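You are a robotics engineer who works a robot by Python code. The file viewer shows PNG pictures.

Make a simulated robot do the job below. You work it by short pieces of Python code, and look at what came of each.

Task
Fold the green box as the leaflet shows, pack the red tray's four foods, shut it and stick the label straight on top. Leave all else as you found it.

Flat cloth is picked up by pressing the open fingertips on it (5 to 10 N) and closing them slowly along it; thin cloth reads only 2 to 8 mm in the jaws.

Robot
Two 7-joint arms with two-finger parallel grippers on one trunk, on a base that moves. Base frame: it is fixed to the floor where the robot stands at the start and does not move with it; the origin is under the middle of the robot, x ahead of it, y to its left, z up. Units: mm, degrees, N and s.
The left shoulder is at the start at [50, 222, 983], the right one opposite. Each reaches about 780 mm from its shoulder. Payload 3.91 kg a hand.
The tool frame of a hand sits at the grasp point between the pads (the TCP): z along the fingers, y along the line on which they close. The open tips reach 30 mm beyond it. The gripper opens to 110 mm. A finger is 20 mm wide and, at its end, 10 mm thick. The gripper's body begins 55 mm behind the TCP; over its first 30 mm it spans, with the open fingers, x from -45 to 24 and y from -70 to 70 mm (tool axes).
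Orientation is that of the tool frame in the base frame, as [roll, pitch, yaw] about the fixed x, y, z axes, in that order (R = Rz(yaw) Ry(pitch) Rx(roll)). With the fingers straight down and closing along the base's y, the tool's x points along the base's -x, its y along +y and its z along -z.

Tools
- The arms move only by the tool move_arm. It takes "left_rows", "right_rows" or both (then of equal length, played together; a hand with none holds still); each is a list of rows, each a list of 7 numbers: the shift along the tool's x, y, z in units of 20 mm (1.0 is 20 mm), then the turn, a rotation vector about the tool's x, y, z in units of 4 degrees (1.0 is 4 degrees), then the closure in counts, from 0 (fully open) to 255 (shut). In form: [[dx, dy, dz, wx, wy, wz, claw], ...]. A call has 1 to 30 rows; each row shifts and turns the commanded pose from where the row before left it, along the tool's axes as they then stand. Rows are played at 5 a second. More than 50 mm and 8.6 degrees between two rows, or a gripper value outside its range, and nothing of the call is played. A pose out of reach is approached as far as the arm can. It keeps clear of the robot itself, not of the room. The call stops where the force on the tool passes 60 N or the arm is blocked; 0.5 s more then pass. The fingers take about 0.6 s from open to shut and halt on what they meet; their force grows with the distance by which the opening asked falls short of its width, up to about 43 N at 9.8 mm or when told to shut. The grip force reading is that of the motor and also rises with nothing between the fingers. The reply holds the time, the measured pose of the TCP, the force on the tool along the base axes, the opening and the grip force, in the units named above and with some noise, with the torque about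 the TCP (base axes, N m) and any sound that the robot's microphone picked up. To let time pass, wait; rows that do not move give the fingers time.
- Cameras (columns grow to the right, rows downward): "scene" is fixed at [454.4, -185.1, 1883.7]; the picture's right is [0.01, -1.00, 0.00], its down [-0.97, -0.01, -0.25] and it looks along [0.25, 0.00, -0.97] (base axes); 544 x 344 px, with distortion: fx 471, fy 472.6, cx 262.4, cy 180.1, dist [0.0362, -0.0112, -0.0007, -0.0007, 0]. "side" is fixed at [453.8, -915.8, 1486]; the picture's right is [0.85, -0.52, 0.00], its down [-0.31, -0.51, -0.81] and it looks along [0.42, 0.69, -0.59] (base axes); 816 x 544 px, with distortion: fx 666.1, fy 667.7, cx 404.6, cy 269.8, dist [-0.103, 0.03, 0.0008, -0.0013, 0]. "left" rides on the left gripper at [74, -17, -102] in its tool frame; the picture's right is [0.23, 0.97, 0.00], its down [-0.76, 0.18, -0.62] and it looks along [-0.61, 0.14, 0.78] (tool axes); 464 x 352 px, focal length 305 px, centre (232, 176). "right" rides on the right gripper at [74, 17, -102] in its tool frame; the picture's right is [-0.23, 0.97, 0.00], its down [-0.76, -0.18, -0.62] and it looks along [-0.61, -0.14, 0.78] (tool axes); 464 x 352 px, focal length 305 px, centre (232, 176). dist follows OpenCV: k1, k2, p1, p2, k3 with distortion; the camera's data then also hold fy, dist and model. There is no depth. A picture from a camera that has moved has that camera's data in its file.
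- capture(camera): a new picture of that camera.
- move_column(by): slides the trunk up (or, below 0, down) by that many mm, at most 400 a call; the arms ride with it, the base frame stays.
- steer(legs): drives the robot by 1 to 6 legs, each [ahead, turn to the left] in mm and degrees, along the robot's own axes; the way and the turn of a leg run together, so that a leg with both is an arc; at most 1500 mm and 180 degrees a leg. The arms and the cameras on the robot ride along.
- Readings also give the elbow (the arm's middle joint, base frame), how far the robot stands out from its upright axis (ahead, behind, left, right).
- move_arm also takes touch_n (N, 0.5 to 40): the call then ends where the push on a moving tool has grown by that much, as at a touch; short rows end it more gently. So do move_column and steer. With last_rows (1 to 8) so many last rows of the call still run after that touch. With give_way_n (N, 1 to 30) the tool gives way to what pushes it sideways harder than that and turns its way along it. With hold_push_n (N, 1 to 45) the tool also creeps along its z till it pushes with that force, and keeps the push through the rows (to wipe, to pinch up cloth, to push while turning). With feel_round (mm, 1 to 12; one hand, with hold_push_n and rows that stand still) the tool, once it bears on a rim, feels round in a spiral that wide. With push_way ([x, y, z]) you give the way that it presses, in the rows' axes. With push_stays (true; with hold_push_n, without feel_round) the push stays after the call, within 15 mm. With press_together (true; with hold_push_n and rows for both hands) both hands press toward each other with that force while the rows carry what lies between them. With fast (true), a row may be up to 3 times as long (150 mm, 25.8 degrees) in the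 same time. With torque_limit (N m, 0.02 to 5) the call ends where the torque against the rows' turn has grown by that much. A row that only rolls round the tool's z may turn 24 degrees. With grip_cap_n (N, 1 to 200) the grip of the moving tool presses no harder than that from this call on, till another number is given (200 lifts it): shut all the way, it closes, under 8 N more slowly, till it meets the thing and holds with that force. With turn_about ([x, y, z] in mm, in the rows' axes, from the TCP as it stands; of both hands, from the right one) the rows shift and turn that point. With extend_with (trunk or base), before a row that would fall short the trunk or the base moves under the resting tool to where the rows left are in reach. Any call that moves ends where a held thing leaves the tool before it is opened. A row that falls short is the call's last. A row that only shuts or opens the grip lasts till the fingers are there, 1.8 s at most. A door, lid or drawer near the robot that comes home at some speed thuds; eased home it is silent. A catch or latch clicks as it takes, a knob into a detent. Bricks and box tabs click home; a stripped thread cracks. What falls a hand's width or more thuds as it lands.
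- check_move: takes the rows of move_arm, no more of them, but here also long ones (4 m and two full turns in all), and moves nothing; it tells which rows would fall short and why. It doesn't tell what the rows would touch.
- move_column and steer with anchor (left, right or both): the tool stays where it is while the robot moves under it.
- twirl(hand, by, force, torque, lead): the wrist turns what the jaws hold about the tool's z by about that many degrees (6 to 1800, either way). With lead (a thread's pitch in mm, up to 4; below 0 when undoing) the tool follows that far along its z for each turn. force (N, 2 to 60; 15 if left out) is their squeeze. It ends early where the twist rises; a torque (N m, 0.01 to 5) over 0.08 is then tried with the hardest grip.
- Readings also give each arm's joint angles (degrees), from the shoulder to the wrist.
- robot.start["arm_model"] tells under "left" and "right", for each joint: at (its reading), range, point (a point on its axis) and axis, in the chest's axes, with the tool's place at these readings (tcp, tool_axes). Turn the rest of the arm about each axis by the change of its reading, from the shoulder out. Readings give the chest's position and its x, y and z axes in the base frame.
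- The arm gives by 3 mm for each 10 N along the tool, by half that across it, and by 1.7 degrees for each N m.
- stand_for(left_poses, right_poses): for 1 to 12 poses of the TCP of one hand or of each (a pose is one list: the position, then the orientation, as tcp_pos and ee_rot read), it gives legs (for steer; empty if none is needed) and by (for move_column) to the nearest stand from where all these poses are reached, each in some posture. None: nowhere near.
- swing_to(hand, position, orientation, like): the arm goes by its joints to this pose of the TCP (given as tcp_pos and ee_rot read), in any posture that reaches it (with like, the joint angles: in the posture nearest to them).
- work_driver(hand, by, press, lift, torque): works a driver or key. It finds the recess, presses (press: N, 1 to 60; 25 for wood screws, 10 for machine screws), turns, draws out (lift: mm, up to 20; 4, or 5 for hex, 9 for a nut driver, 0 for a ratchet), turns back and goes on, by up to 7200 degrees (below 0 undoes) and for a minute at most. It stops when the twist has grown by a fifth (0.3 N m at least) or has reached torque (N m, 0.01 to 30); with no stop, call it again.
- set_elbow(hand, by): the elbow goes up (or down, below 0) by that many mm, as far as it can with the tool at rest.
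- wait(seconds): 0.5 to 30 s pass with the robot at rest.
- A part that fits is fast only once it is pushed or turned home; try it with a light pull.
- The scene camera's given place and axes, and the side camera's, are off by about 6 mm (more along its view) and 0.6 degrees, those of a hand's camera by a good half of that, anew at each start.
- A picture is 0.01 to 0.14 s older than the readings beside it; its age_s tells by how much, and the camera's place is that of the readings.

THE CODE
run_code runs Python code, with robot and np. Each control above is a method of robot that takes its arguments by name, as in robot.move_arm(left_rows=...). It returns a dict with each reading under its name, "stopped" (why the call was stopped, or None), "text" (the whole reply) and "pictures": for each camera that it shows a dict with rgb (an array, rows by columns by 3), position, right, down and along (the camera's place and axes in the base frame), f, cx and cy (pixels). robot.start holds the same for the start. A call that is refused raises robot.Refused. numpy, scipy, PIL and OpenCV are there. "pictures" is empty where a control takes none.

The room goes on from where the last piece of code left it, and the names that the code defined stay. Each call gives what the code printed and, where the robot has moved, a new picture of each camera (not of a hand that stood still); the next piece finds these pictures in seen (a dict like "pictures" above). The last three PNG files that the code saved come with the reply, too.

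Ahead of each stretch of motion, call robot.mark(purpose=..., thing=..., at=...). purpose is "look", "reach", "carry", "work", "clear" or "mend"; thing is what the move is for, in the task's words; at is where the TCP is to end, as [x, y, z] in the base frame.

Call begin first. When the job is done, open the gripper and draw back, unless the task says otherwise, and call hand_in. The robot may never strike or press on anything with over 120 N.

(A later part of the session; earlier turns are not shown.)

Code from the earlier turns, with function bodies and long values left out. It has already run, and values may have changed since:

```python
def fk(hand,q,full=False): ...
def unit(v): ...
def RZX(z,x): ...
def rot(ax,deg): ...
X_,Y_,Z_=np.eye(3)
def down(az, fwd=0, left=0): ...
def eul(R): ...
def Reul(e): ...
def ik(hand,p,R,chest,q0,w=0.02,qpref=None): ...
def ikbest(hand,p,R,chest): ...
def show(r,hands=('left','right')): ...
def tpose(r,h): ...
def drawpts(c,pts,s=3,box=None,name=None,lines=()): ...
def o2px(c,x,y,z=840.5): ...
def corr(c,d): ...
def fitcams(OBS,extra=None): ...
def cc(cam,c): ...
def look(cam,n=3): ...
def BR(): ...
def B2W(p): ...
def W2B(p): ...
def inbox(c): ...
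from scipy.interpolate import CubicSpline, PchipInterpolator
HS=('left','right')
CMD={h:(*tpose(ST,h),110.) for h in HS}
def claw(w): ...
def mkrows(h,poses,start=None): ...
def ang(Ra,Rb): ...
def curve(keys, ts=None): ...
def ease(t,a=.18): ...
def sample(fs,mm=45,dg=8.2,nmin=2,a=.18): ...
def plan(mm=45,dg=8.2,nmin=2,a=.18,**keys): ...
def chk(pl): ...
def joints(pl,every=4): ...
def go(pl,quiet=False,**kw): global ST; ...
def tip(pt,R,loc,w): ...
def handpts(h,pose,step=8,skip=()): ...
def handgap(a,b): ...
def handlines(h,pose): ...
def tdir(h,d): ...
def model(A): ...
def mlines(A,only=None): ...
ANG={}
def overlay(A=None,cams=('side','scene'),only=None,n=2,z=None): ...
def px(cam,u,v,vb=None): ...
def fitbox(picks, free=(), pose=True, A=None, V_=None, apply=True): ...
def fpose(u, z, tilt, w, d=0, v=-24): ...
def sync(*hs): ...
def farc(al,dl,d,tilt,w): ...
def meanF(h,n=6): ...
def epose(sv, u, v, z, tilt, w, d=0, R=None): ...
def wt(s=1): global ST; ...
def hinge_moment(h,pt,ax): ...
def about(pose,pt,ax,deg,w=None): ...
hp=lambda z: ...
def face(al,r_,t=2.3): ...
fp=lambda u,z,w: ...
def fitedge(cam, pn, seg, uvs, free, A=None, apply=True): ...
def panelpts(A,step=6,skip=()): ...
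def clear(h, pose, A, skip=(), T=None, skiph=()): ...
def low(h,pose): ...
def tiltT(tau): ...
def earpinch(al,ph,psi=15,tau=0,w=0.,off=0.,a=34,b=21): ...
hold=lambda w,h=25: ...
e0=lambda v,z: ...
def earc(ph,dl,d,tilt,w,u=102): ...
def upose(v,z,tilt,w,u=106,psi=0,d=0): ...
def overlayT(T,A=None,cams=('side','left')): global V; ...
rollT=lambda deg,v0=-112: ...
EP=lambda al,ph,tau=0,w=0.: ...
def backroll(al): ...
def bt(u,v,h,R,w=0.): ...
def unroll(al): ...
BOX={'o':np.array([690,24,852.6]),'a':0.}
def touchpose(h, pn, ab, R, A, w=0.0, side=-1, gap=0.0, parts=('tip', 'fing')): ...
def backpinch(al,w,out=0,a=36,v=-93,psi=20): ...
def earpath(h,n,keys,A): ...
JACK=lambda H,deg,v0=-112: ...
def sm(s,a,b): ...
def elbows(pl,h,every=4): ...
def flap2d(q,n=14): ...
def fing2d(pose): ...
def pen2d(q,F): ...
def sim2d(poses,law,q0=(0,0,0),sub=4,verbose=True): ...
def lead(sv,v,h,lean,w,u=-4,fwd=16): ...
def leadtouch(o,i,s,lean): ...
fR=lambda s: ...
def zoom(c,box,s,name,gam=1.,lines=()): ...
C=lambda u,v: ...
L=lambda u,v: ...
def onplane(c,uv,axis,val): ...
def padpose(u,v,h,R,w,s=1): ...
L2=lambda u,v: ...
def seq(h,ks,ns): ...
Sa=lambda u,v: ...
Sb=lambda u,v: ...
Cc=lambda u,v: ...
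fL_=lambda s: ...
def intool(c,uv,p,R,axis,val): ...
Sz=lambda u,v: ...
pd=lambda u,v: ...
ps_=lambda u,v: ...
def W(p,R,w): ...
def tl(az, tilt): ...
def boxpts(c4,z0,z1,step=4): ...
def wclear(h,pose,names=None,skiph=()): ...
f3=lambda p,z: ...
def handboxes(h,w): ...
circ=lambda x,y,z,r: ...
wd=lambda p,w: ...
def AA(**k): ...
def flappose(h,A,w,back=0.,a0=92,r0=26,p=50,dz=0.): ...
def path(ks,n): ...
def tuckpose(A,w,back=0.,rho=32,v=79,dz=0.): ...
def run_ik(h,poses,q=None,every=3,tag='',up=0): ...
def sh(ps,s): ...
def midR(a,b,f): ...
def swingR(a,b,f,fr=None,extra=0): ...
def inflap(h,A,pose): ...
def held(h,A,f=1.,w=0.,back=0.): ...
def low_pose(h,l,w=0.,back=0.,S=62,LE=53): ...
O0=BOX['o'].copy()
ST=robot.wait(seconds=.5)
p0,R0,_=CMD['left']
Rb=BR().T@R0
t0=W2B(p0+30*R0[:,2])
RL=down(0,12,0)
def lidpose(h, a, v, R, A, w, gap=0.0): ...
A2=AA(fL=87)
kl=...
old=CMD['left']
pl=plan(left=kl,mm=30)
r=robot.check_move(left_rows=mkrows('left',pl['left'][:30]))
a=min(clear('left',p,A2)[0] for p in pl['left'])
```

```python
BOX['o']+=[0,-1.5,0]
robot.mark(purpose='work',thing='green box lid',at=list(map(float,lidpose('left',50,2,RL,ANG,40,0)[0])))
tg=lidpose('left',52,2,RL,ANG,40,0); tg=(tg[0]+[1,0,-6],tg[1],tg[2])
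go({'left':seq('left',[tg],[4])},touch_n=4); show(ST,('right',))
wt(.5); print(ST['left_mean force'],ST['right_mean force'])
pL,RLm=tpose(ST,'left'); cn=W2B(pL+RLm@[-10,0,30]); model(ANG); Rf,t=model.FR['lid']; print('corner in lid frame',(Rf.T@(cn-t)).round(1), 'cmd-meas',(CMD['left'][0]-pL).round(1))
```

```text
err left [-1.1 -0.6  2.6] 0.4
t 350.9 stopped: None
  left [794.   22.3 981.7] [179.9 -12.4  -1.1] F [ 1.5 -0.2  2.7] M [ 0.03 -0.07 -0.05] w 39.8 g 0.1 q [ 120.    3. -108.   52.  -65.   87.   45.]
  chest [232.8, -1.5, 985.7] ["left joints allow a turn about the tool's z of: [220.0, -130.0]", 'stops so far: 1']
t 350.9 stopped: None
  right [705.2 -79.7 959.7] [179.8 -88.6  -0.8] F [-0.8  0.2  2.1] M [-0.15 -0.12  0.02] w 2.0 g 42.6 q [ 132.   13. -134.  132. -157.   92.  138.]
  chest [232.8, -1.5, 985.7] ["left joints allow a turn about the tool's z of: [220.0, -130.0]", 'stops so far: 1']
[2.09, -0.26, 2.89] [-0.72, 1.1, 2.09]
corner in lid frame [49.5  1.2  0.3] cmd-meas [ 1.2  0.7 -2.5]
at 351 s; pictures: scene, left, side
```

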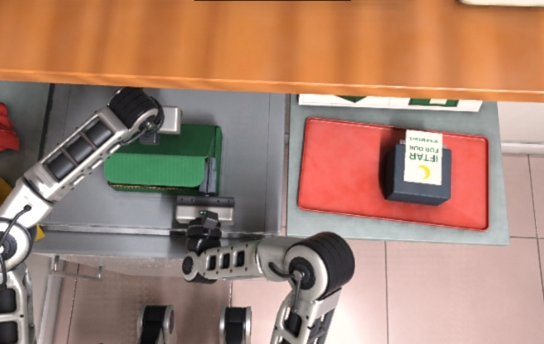

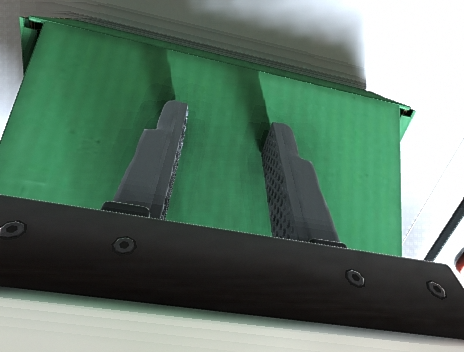

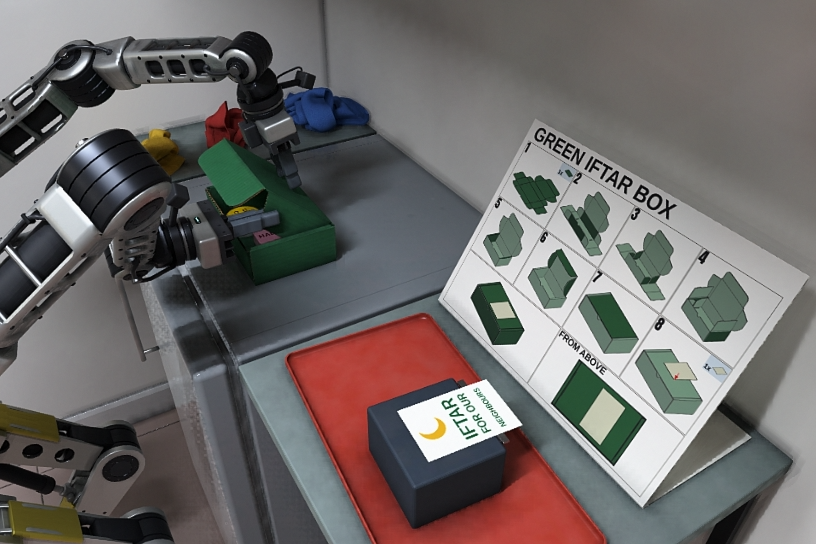

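```python
LC0=CMD['left']; lid0=ANG['lid']
def Lpose(l,extra=0.,a=49.5):
    model(AA(lid=lid0)); Rf,t=model.FR['lid']; c0=Rf@[49.5,0,0.3]+t
    model(AA(lid=l)); Rf,t=model.FR['lid']; c1=Rf@[a,0,0.3+extra]+t
    return (LC0[0]+BR()@(c1-c0),LC0[1],LC0[2])
def Rtuck(l,f,rho,pitch,gap=0.,w=30,v=0):
    model(AA(lid=l,tuck=f)); Rf,t=model.FR['tuck']; R=down(0,90-pitch,0)
    return bt(*(Rf@[rho,v,-2.3+1-gap]+t+10*R[:,0]),R,w)
p0,R0,_=CMD['right']; Rb=BR().T@R0; t0=W2B(p0+30*R0[:,2]); print(t0.round(1))
L1=57.5
kr=[bt(*(t0+[-20,-1,0]),Rb,20),bt(*(t0+[-55,0,-3]),rot(Y_,3)@Rb,20),bt(-93,-90,104,down(0,82,0),22),bt(-100,-55,128,down(0,80,0),26),Rtuck(L1,65,52,12,14,30,-8),Rtuck(L1,65,51,12,5)]
old=CMD['right']; CMD['right']=wd(old,18); pr=plan(right=kr,mm=24)['right']; CMD['right']=old
n=len(pr); ut=[W2B(p[0]+30*p[1][:,2])[0] for p in pr]; i0=next(i for i,u in enumerate(ut) if u<-90)
lsq=[lid0 if i<=i0 else np.interp(i,[i0,i0+5],[lid0,L1]) for i in range(n)]
pl={'right':pr,'left':[Lpose(l,1.*(l-lid0)/(L1-lid0)) for l in lsq]}; chk(pl)
for i,(p,l) in enumerate(zip(pr,lsq)): print(i,W2B(p[0]+30*p[1][:,2]).round(),round(l),clear('right',p,AA(lid=l,fL=87,fR=87))[:2],handgap(pl['left'][i],p).round())
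q=run_ik('right',pr,every=5)
SQ=[(57.5,65,51,12),(58.5,75,50,11),(60,85,49,10),(62,95,48,8),(64.5,102,47,6),(67,105,46,4),(70,105,44.5,3),(73.5,104,42.5,2)]
run_ik('right',[Rtuck(*s) for s in SQ],q,every=3)
for s in SQ:
    P=model(AA(lid=s[0],tuck=s[1])); print(s,'tuck tip',P['tuck'][3].round(1),clear('right',Rtuck(*s),AA(lid=s[0],tuck=s[1],fL=87,fR=87),skip=('tuck',))[:1])
```

```text
[ -12.9 -101.7  104.2]
11 rows: every row is in reach
0 [ -18. -102.  104.] 52 [(4.7, 'fR', 'tip'), (15.8, 'tuck', 'fing')] 69.0
1 [ -34. -103.  104.] 52 [(6.0, 'fR', 'tip'), (16.2, 'tuck', 'fing')] 76.0
2 [ -56. -102.  102.] 52 [(13.2, 'fR', 'tip'), (18.3, 'tuck', 'fing')] 88.0
3 [ -77. -100.  101.] 52 [(20.6, 'tuck', 'tip'), (25.2, 'oR', 'tip')] 101.0
4 [-94. -89. 105.] 52 [(21.8, 'tuck', 'tip'), (36.8, 'oR', 'tip')] 108.0
5 [-98. -73. 116.] 53 [(15.6, 'tuck', 'tip'), (49.6, 'F', 'tip')] 101.0
6 [-100.  -54.  128.] 54 [(16.9, 'tuck', 'tip'), (61.1, 'F', 'tip')] 91.0
7 [-96. -35. 137.] 55 [(14.0, 'tuck', 'tip'), (63.8, 'lid', 'tip')] 81.0
8 [-88. -15. 144.] 56 [(11.4, 'tuck', 'tip'), (53.9, 'lid', 'tip')] 69.0
9 [-81.  -3. 141.] 58 [(9.0, 'tuck', 'tip'), (45.9, 'lid', 'tip')] 64.0
10 [-79.   0. 137.] 58 [(4.3, 'tuck', 'tip'), (43.3, 'lid', 'tip')] 64.0
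 right 0 el [ 510. -276. 1171.] wr [513. -76. 963.] [ 132.   13. -134.  132. -157.   92.  138.] 0.0
 right 5 el [ 496. -257. 1191.] wr [ 437.  -46. 1004.] [ 136.   10. -116.  140. -135.   99.  136.] 0.0
 right 10 el [ 499. -213. 1191.] wr [ 459.   27. 1035.] [ 135.    2. -109.  124. -128.   94.  127.] 0.0
 right 0 el [ 501. -212. 1189.] wr [ 462.   27. 1031.] [ 134.    1. -110.  124. -128.   94.  128.] 0.0
 right 3 el [ 514. -193. 1171.] wr [475.  26. 988.] [ 131.   -3. -117.  123. -136.   96.  133.] 0.0
 right 6 el [ 522. -172. 1156.] wr [478.  26. 951.] [ 127.   -7. -122.  122. -142.  101.  139.] 0.0
 right 7 el [ 524. -166. 1151.] wr [476.  26. 941.] [ 127.   -8. -123.  122. -143.  102.  140.] 0.0
(57.5, 65, 51, 12) tuck tip [-84.  -80.  118.2] [(41.2, 'lid', 'tip')]
(58.5, 75, 50, 11) tuck tip [-79.3 -80.  107.1] [(37.2, 'lid', 'tip')]
(60, 85, 49, 10) tuck tip [-73.2 -80.   95.9] [(33.4, 'lid', 'tip')]
(62, 95, 48, 8) tuck tip [-65.7 -80.   85.3] [(29.6, 'F', 'tip')]
(64.5, 102, 47, 6) tuck tip [-59.9 -80.   76.6] [(22.6, 'F', 'tip')]
(67, 105, 46, 4) tuck tip [-57.4 -80.   70. ] [(16.9, 'F', 'tip')]
(70, 105, 44.5, 3) tuck tip [-57.5 -80.   63.1] [(11.3, 'F', 'tip')]
(73.5, 104, 42.5, 2) tuck tip [-58.2 -80.   55.2] [(5.2, 'F', 'tip')]
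at 351 s; pictures: scene, side
```

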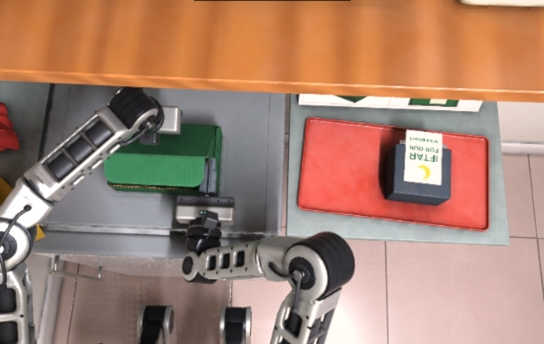

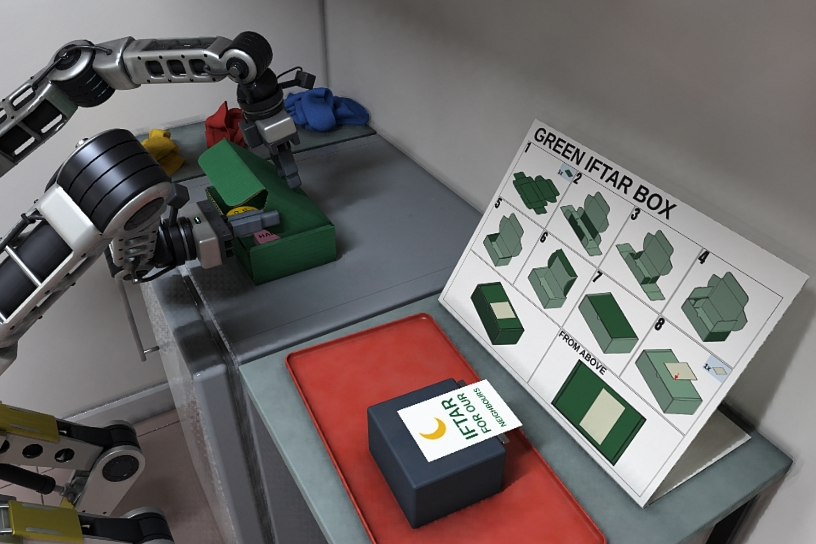

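```python
robot.mark(purpose='clear',thing='green box right lid flap',at=list(map(float,kr[2][0])))
go({'right':[wd(CMD['right'],18)]}); show(ST,('left',))
old=CMD['right']; pr=plan(right=kr,mm=18)['right']
n=len(pr); ut=[W2B(p[0]+30*p[1][:,2])[0] for p in pr]; i0=next(i for i,u in enumerate(ut) if u<-85)
lsq=[lid0 if i<=i0 else np.interp(i,[i0,i0+5],[lid0,L1]) for i in range(n)]
pl={'right':pr,'left':[Lpose(l,1.*(l-lid0)/(L1-lid0)) for l in lsq]}
robot.mark(purpose='reach',thing='green box tuck',at=list(map(float,pr[-1][0])))
go(pl); ANG.update(lid=L1,fL=87,fR=87)
V=overlay(cams=('side','scene','right'),only=('lid','tuck','fL','fR','B','F','sL','sR','oR'))
```

```text
err right [-0.9  0.5  0.1] 0.2
t 351.9 stopped: None
  right [707.7 -78.8 957.8] [177.9 -88.2   1.2] F [ 0.   0.1 -0.8] M [0.   0.01 0.  ] w 18.0 g 0.1 q [ 132.   13. -134.  132. -156.   92.  137.]
  chest [233.0, -1.6, 985.6] ["right joints allow a turn about the tool's z of: [50.0, -330.0]", 'stops so far: 1']
t 351.9 stopped: None
  left [794.   22.  981.2] [179.9 -12.2  -1.1] F [ 2.2 -0.4  2.2] M [-0.02 -0.04 -0.01] w 39.8 g 0.0 q [ 120.    3. -108.   52.  -65.   87.   45.]
  chest [233.0, -1.6, 985.6] ["right joints allow a turn about the tool's z of: [50.0, -330.0]", 'stops so far: 1']
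  err right [-2.  -0.1 -0.1] 0.2
  err left [-1.1 -0.2  0.9] 0.2
t 355.2 stopped: None
  right [643.3  23.4 995.6] [-180.   -78.2   -1.1] F [-0.4  0.6  0.1] M [ 0.01 -0.03  0.  ] w 30.0 g 0.0 q [ 135.    2. -109.  124. -128.   95.  127.]
  left [790.5  22.8 975.8] [179.9 -12.1  -1.1] F [0.4 0.4 0.8] M [-0.02  0.    0.01] w 39.8 g 0.1 q [ 120.    4. -109.   55.  -66.   86.   46.]
  chest [231.9, -0.2, 986.3] ["left joints allow a turn about the tool's z of: [220.0, -130.0]", "right joints allow a turn about the tool's z of: [60.0, -180.0]", 'stops so far: 1']
at 355 s; pictures: scene, right, left, side, side.png, scene.png, right.png
```

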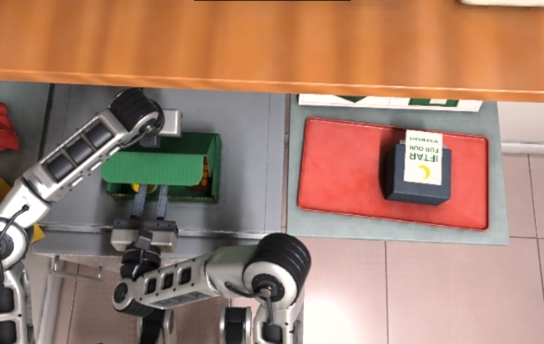

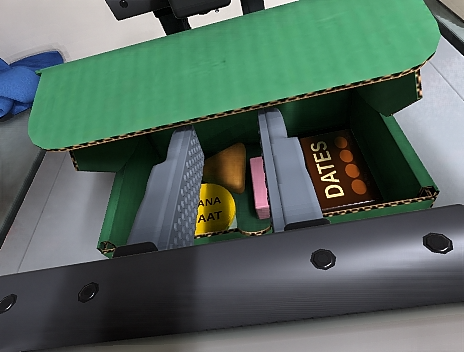

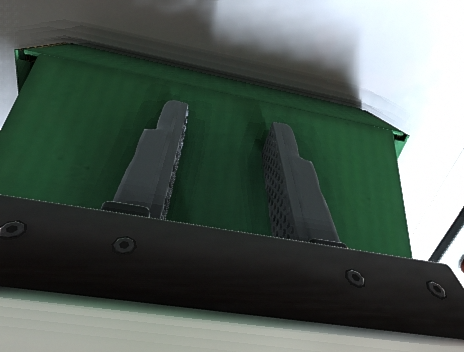

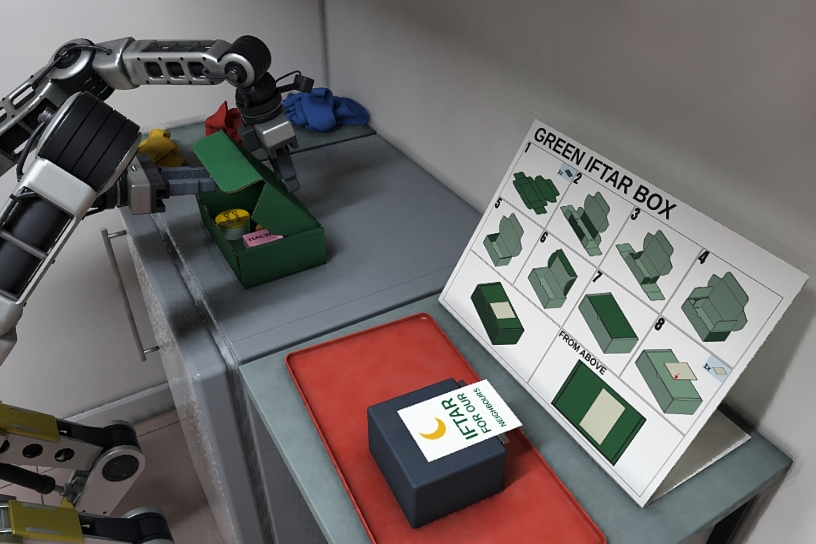

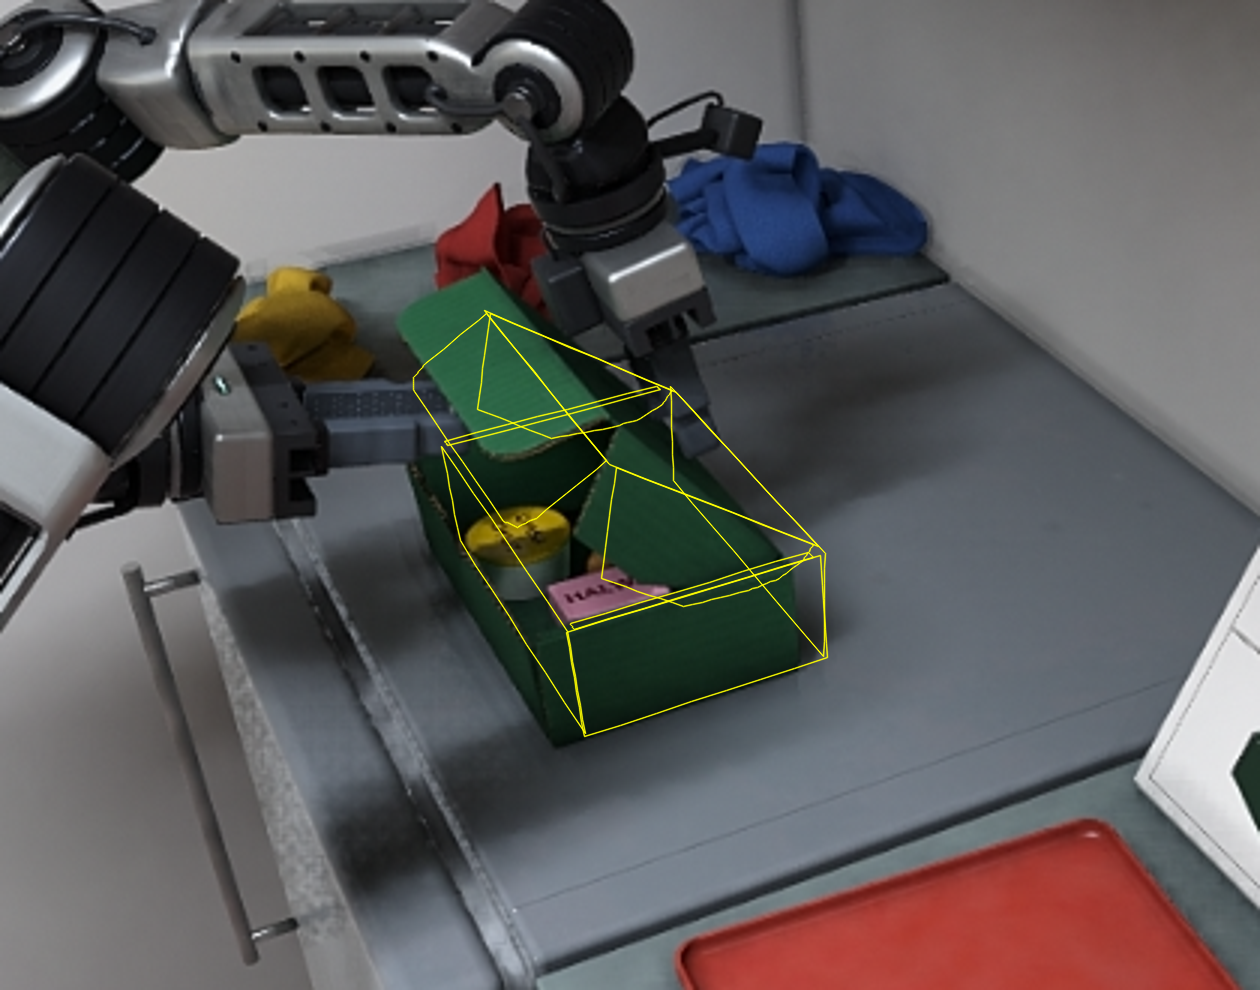

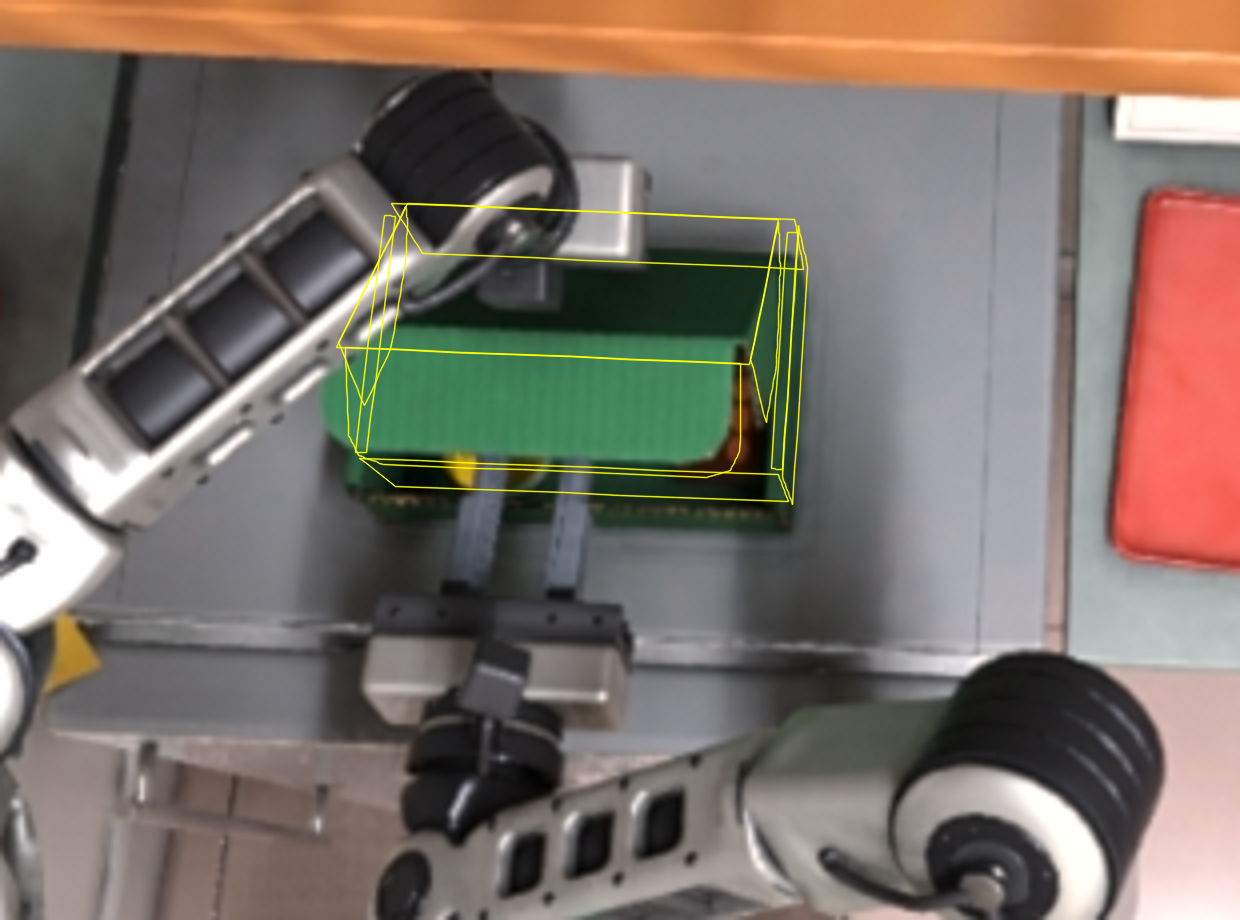

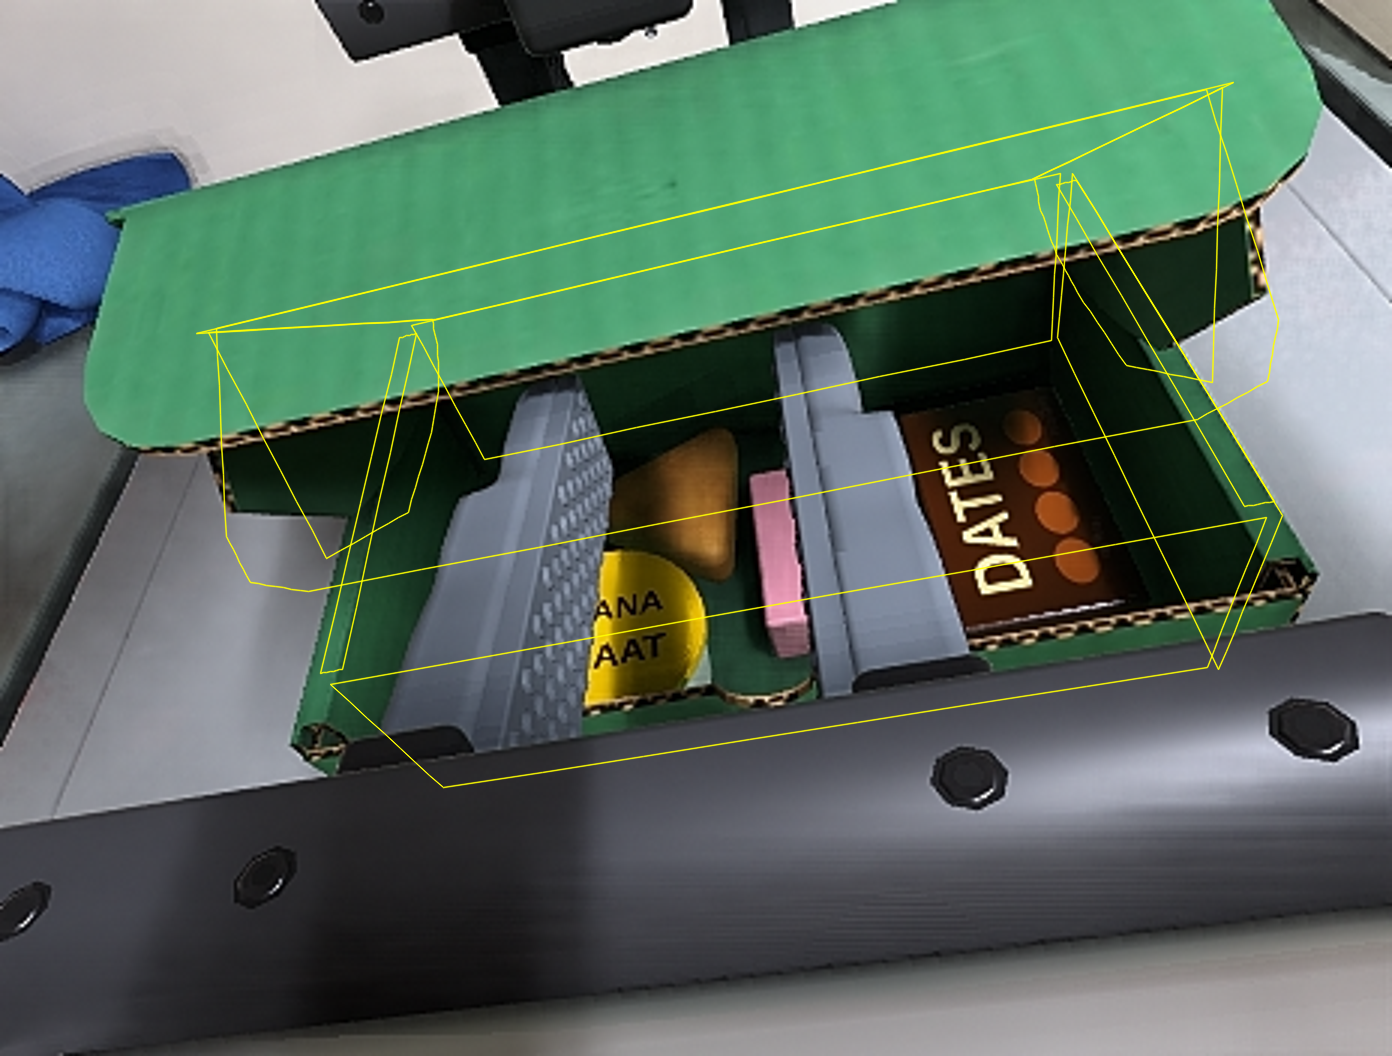

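```python
V['left']=look('left')
x=fitbox([('side','base',(-69.5,-113.5),px('side',555,747)),('side','base',(69.5,-113.5),px('side',798,666)),
 ('side','lid',(135,-101),px('side',611,417)),('side','lid',(135,101),px('side',485,270)),
 ('right','lid',(134,101),px('right',108,215)),('right','fL',(108,56),px('right',232,512)),('right','fR',(108,-56),px('right',1262,298)),
 ('right','F',(-64.6,109.8),px('right',308,748)),('right','F',(-64.6,-109.8),px('right',1296,590)),
 ('left','B',(64.6,109.8),np.array([20,49.])),('left','B',(64.6,-109.8),np.array([405,133.]))],free=('B','lid','F','fL','fR'))
fitedge('right','tuck',[(58,-80),(58,80)],[(300,425),(700,340),(1100,248)],('tuck',))
V=overlay(cams=('side','right','left'),only=('lid','tuck','fL','fR','B','F','sL','sR','oR'))
for h in HS: print(h,clear(h,(*tpose(ST,h),CMD[h][2]),ANG))
```

```text
pose [736.8  23.3  -1.1] {'B': np.float64(88.0), 'lid': np.float64(39.9), 'F': np.float64(88.9), 'fL': np.float64(86.2), 'fR': np.float64(86.7)} res mm [-0.4 -0.6  0.3  0.3 -0.9 -1.1 -1.  -2.6  1.   0.3  0.1  0.6  0.1  0.4
  0.3  0.7  0.7 -1.1  0.7 -1.1 -0.5 -0.4]
{'tuck': np.float64(65.1)} [ 0.2 -0.3  0.2]
left [(-1.5, 'lid', 'tip'), (11.1, 'tuck', 'rear'), (29.8, 'B', 'tip')]
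right [(8.8, 'tuck', 'tip'), (55.7, 'lid', 'tip'), (61.3, 'F', 'tip')]
at 355 s; pictures: side.png, right.png, left.png
```

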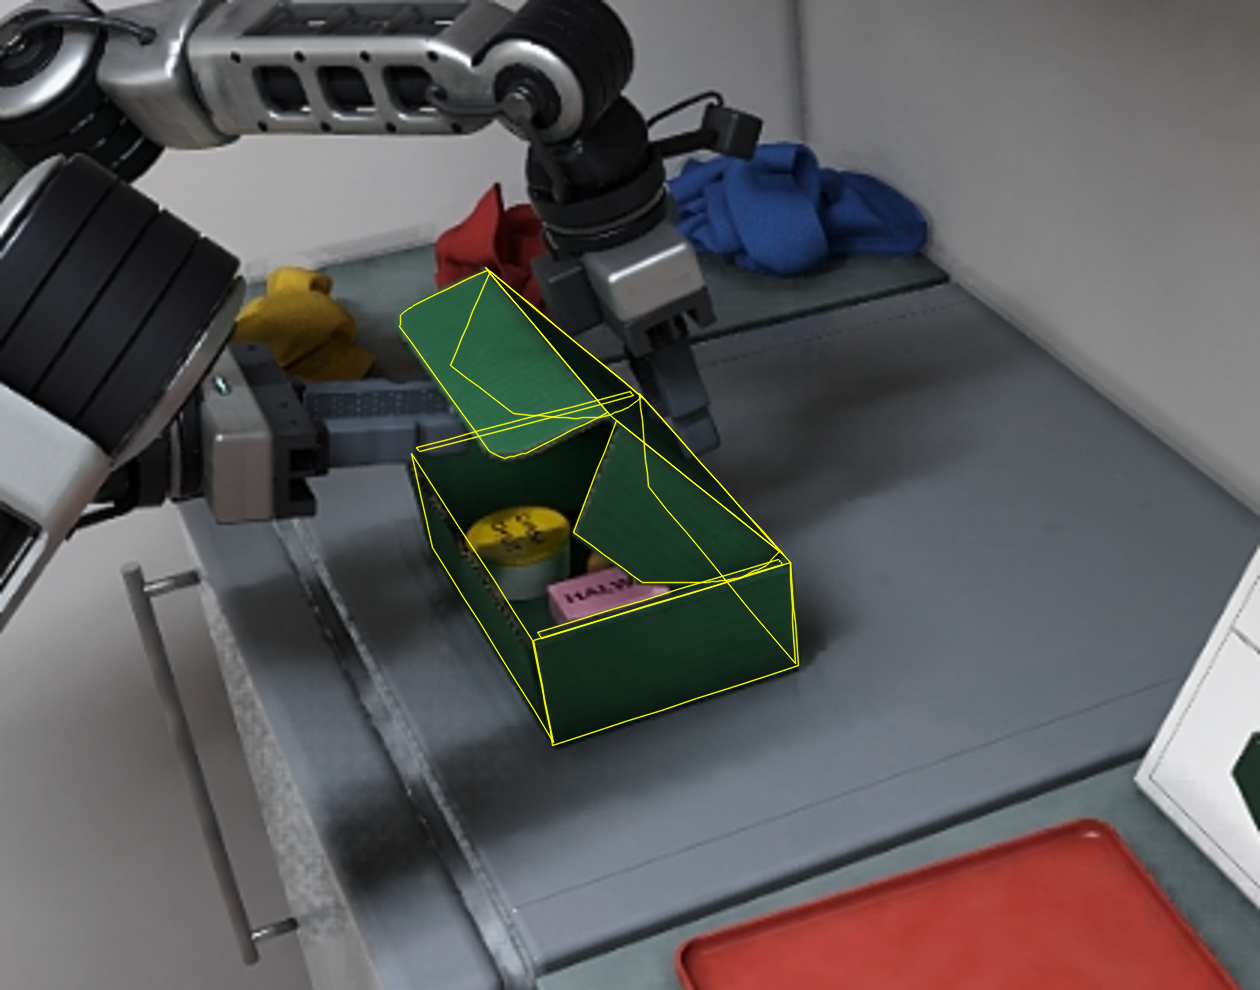

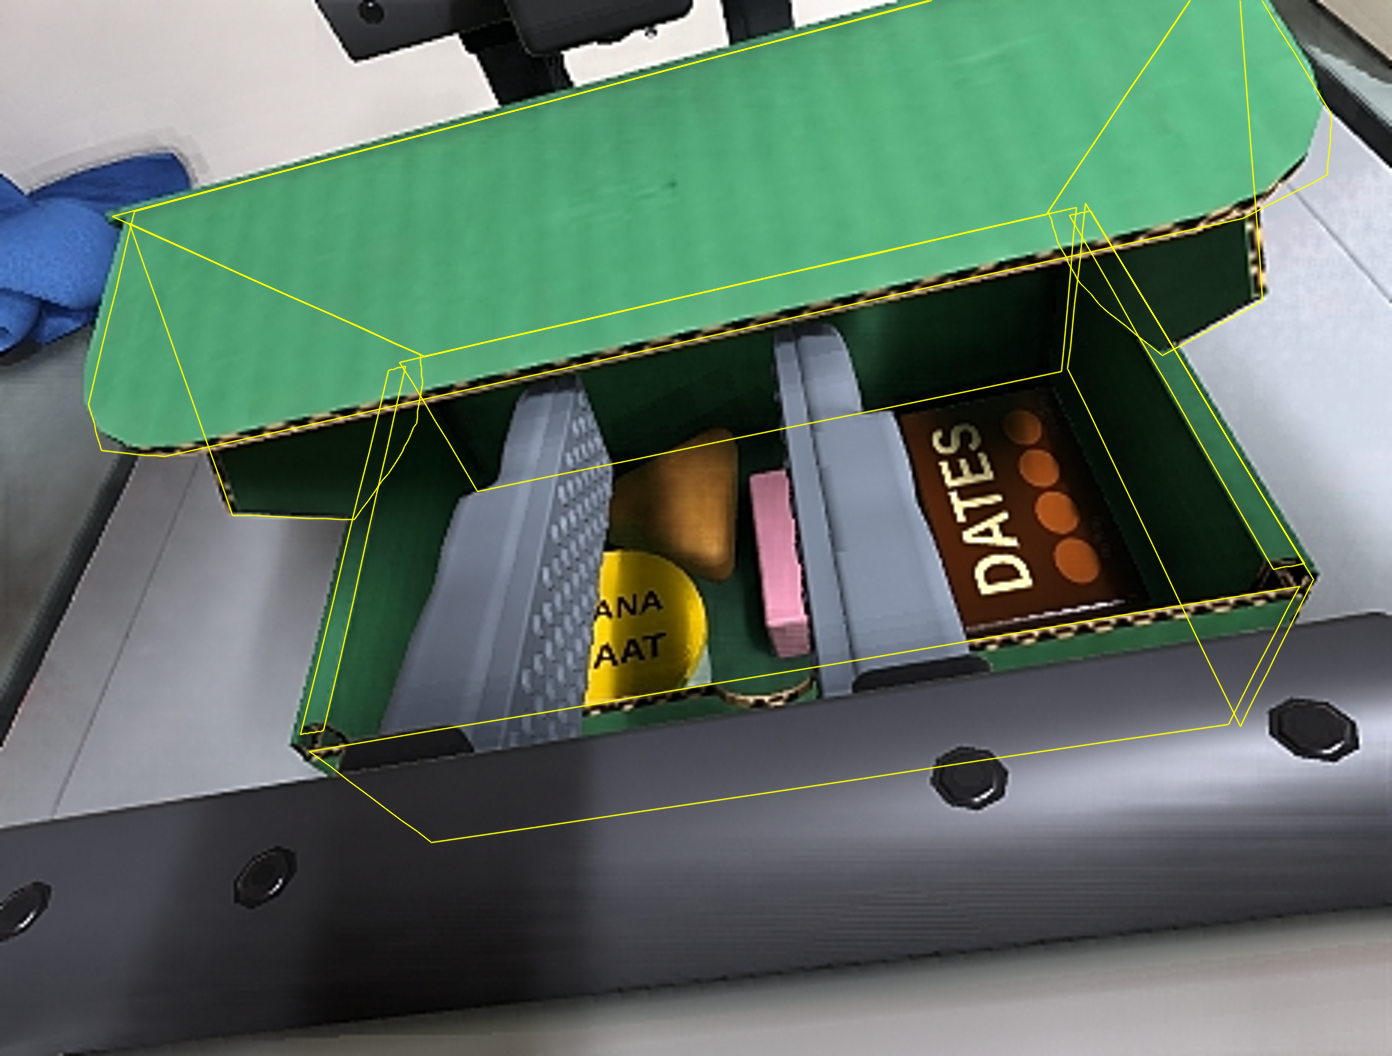

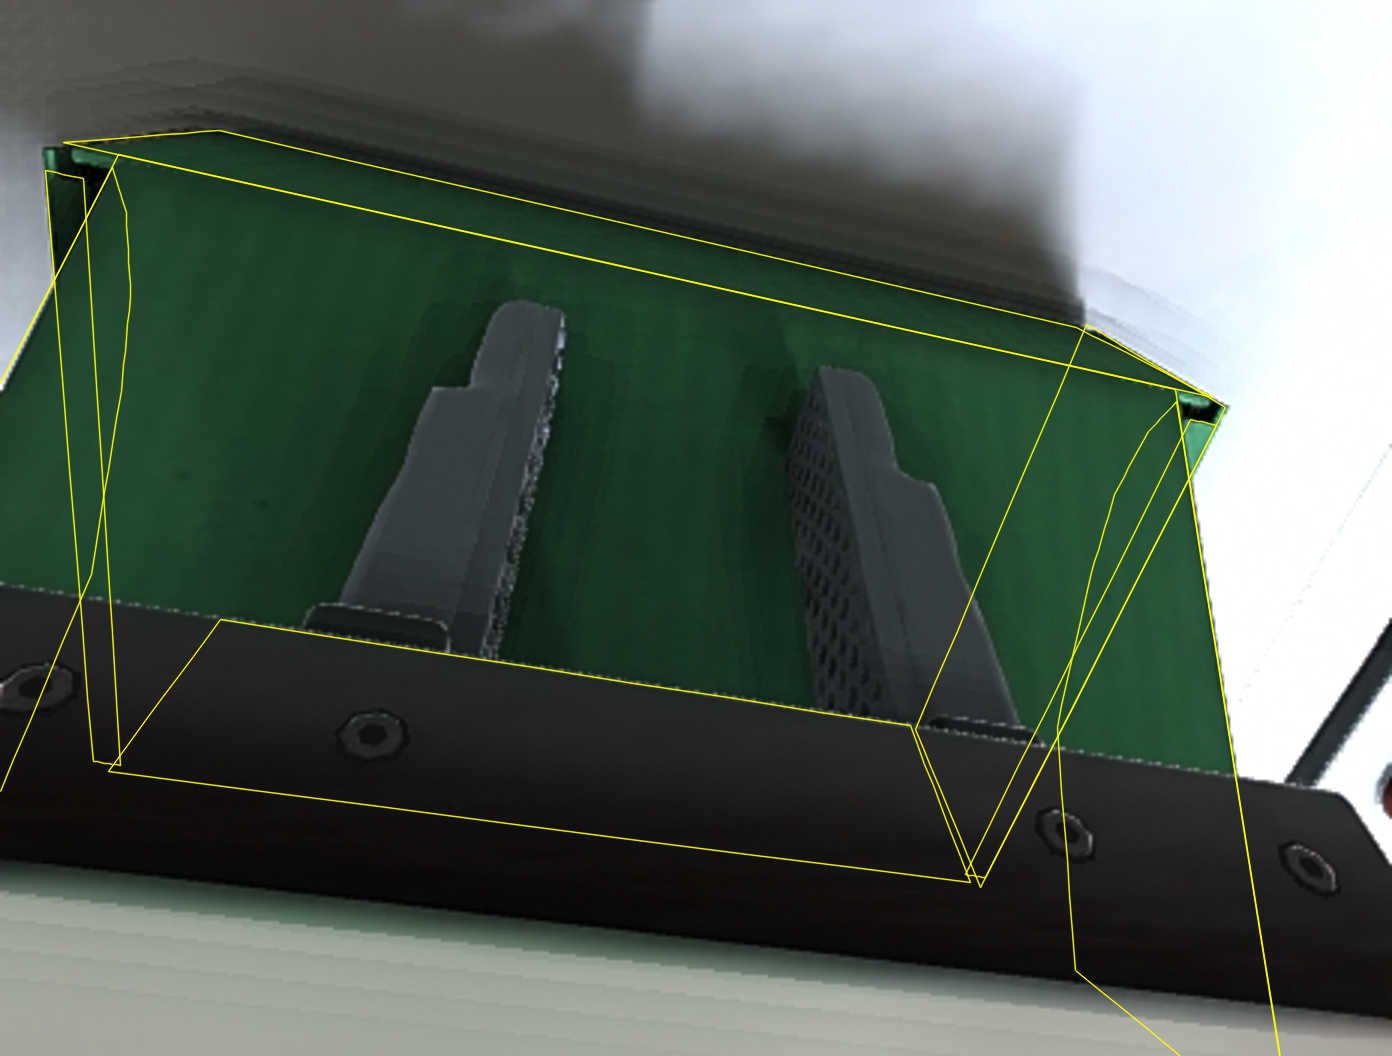

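```python
LC0=CMD['left']; lid0=ANG['lid']; pL,RLm=tpose(ST,'left'); model(ANG); Rf,t=model.FR['lid']; CL0=Rf.T@(W2B(pL+RLm@[-10,0,30])-t); print(CL0.round(1))
def Lpose(l,extra=0.,a=49.5):
    model(AA(lid=lid0)); Rf,t=model.FR['lid']; c0=Rf@CL0+t
    model(AA(lid=l)); Rf,t=model.FR['lid']; c1=Rf@[a,CL0[1],CL0[2]+extra]+t
    return (LC0[0]+BR()@(c1-c0),LC0[1],LC0[2])
def RT(l,f,rho,pitch,gap=0.): return sh(Rtuck(l,f,rho,pitch,gap),2)
kr=[bt(-82,0,139,down(0,77,0),30),bt(-86,0,172,down(0,75,0),30),RT(lid0,65,50,15,12),RT(lid0,65,47,15,2)]
pl=plan(right=kr,mm=16); chk(pl)
a=min(clear('right',p,ANG)[0] for p in pl['right'][:-2]); print(a)
SQ=np.array([(lid0,65,47,15,35),(42,72,46,15,38),(45,76,46,14,42),(50,78,46,13,46),(56,82,46.5,12,49),(59.5,92,47,10,50),(62,102,47,8,50),(64,109,46,6,50),(67,108,45,4,50),(71,106,42.5,2,50)])
fq=PchipInterpolator(np.arange(len(SQ)),SQ)
def both(ss):
    S_=[fq(s) for s in ss]
    return {'right':[RT(*s[:4]) for s in S_],'left':[Lpose(s[0],np.interp(s[0],[40,56,64],[0,.5,2]),s[4]) for s in S_]},S_
p1,S1=both(np.linspace(0,4,11)[1:])
for l_,r_,s in list(zip(p1['left'],p1['right'],S1))[::3]: print(s.round(),clear('left',l_,AA(lid=s[0],tuck=s[1]))[:2],handgap(l_,r_).round())
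assert a[0]>4
robot.mark(purpose='mend',thing='green box tuck',at=list(map(float,pl['right'][-1][0])))
go(pl)
robot.mark(purpose='work',thing='green box lid',at=list(map(float,p1['right'][-1][0])))
go(p1); ANG.update(lid=56,tuck=82)
V=overlay(cams=('side','right','left'),only=('lid','tuck','fL','fR','B','F','sL','sR','oR'))
```

```text
[34.2  0.5 -0.4]
9 rows: every row is in reach
(9.4, 'tuck', 'tip')
[41. 68. 46. 15. 36.] [(-1.5, 'lid', 'tip'), (12.8, 'tuck', 'rear')] 43.0
[44. 75. 46. 14. 40.] [(-0.7, 'lid', 'tip'), (19.4, 'tuck', 'rear')] 45.0
[49. 78. 46. 13. 45.] [(-0.6, 'lid', 'tip'), (26.7, 'tuck', 'body')] 54.0
[56. 82. 46. 12. 49.] [(-2.4, 'lid', 'tip'), (36.5, 'tuck', 'body')] 66.0
  err right [-1.7 -1.2  1.1] 0.2
t 357.3 stopped: None
  right [ 652.6   23.6 1033.9] [179.7 -75.2  -0.8] F [0.4 0.9 0.4] M [ 0.02 -0.01 -0.01] w 30.0 g 0.0 q [ 137.    6. -104.  120. -122.   91.  118.]
  chest [233.8, 0.4, 984.1] ["right joints allow a turn about the tool's z of: [70.0, -300.0]", 'stops so far: 1']
  err right [-3.7 -0.7  2.6] 0.2
  err left [-1.  -0.   1.3] 0.3
t 360.0 stopped: None
  right [637.1  24.3 981.9] [-179.4  -77.9   -1.6] F [-1.6  0.2  3.2] M [-0.01 -0.03 -0.04] w 30.0 g 0.1 q [ 134.    0. -110.  126. -128.   96.  130.]
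  left [771.6  23.3 977.7] [179.9 -12.2  -1.1] F [1.9 0.  1.4] M [-0.02 -0.05  0.  ] w 39.8 g 0.2 q [ 123.    6. -110.   62.  -63.   84.   50.]
  chest [231.1, 0.1, 985.6] ["left joints allow a turn about the tool's z of: [220.0, -130.0]", "right joints allow a turn about the tool's z of: [60.0, -170.0]", 'stops so far: 1']
at 360 s; pictures: scene, right, left, side, side.png, right.png, left.png
```

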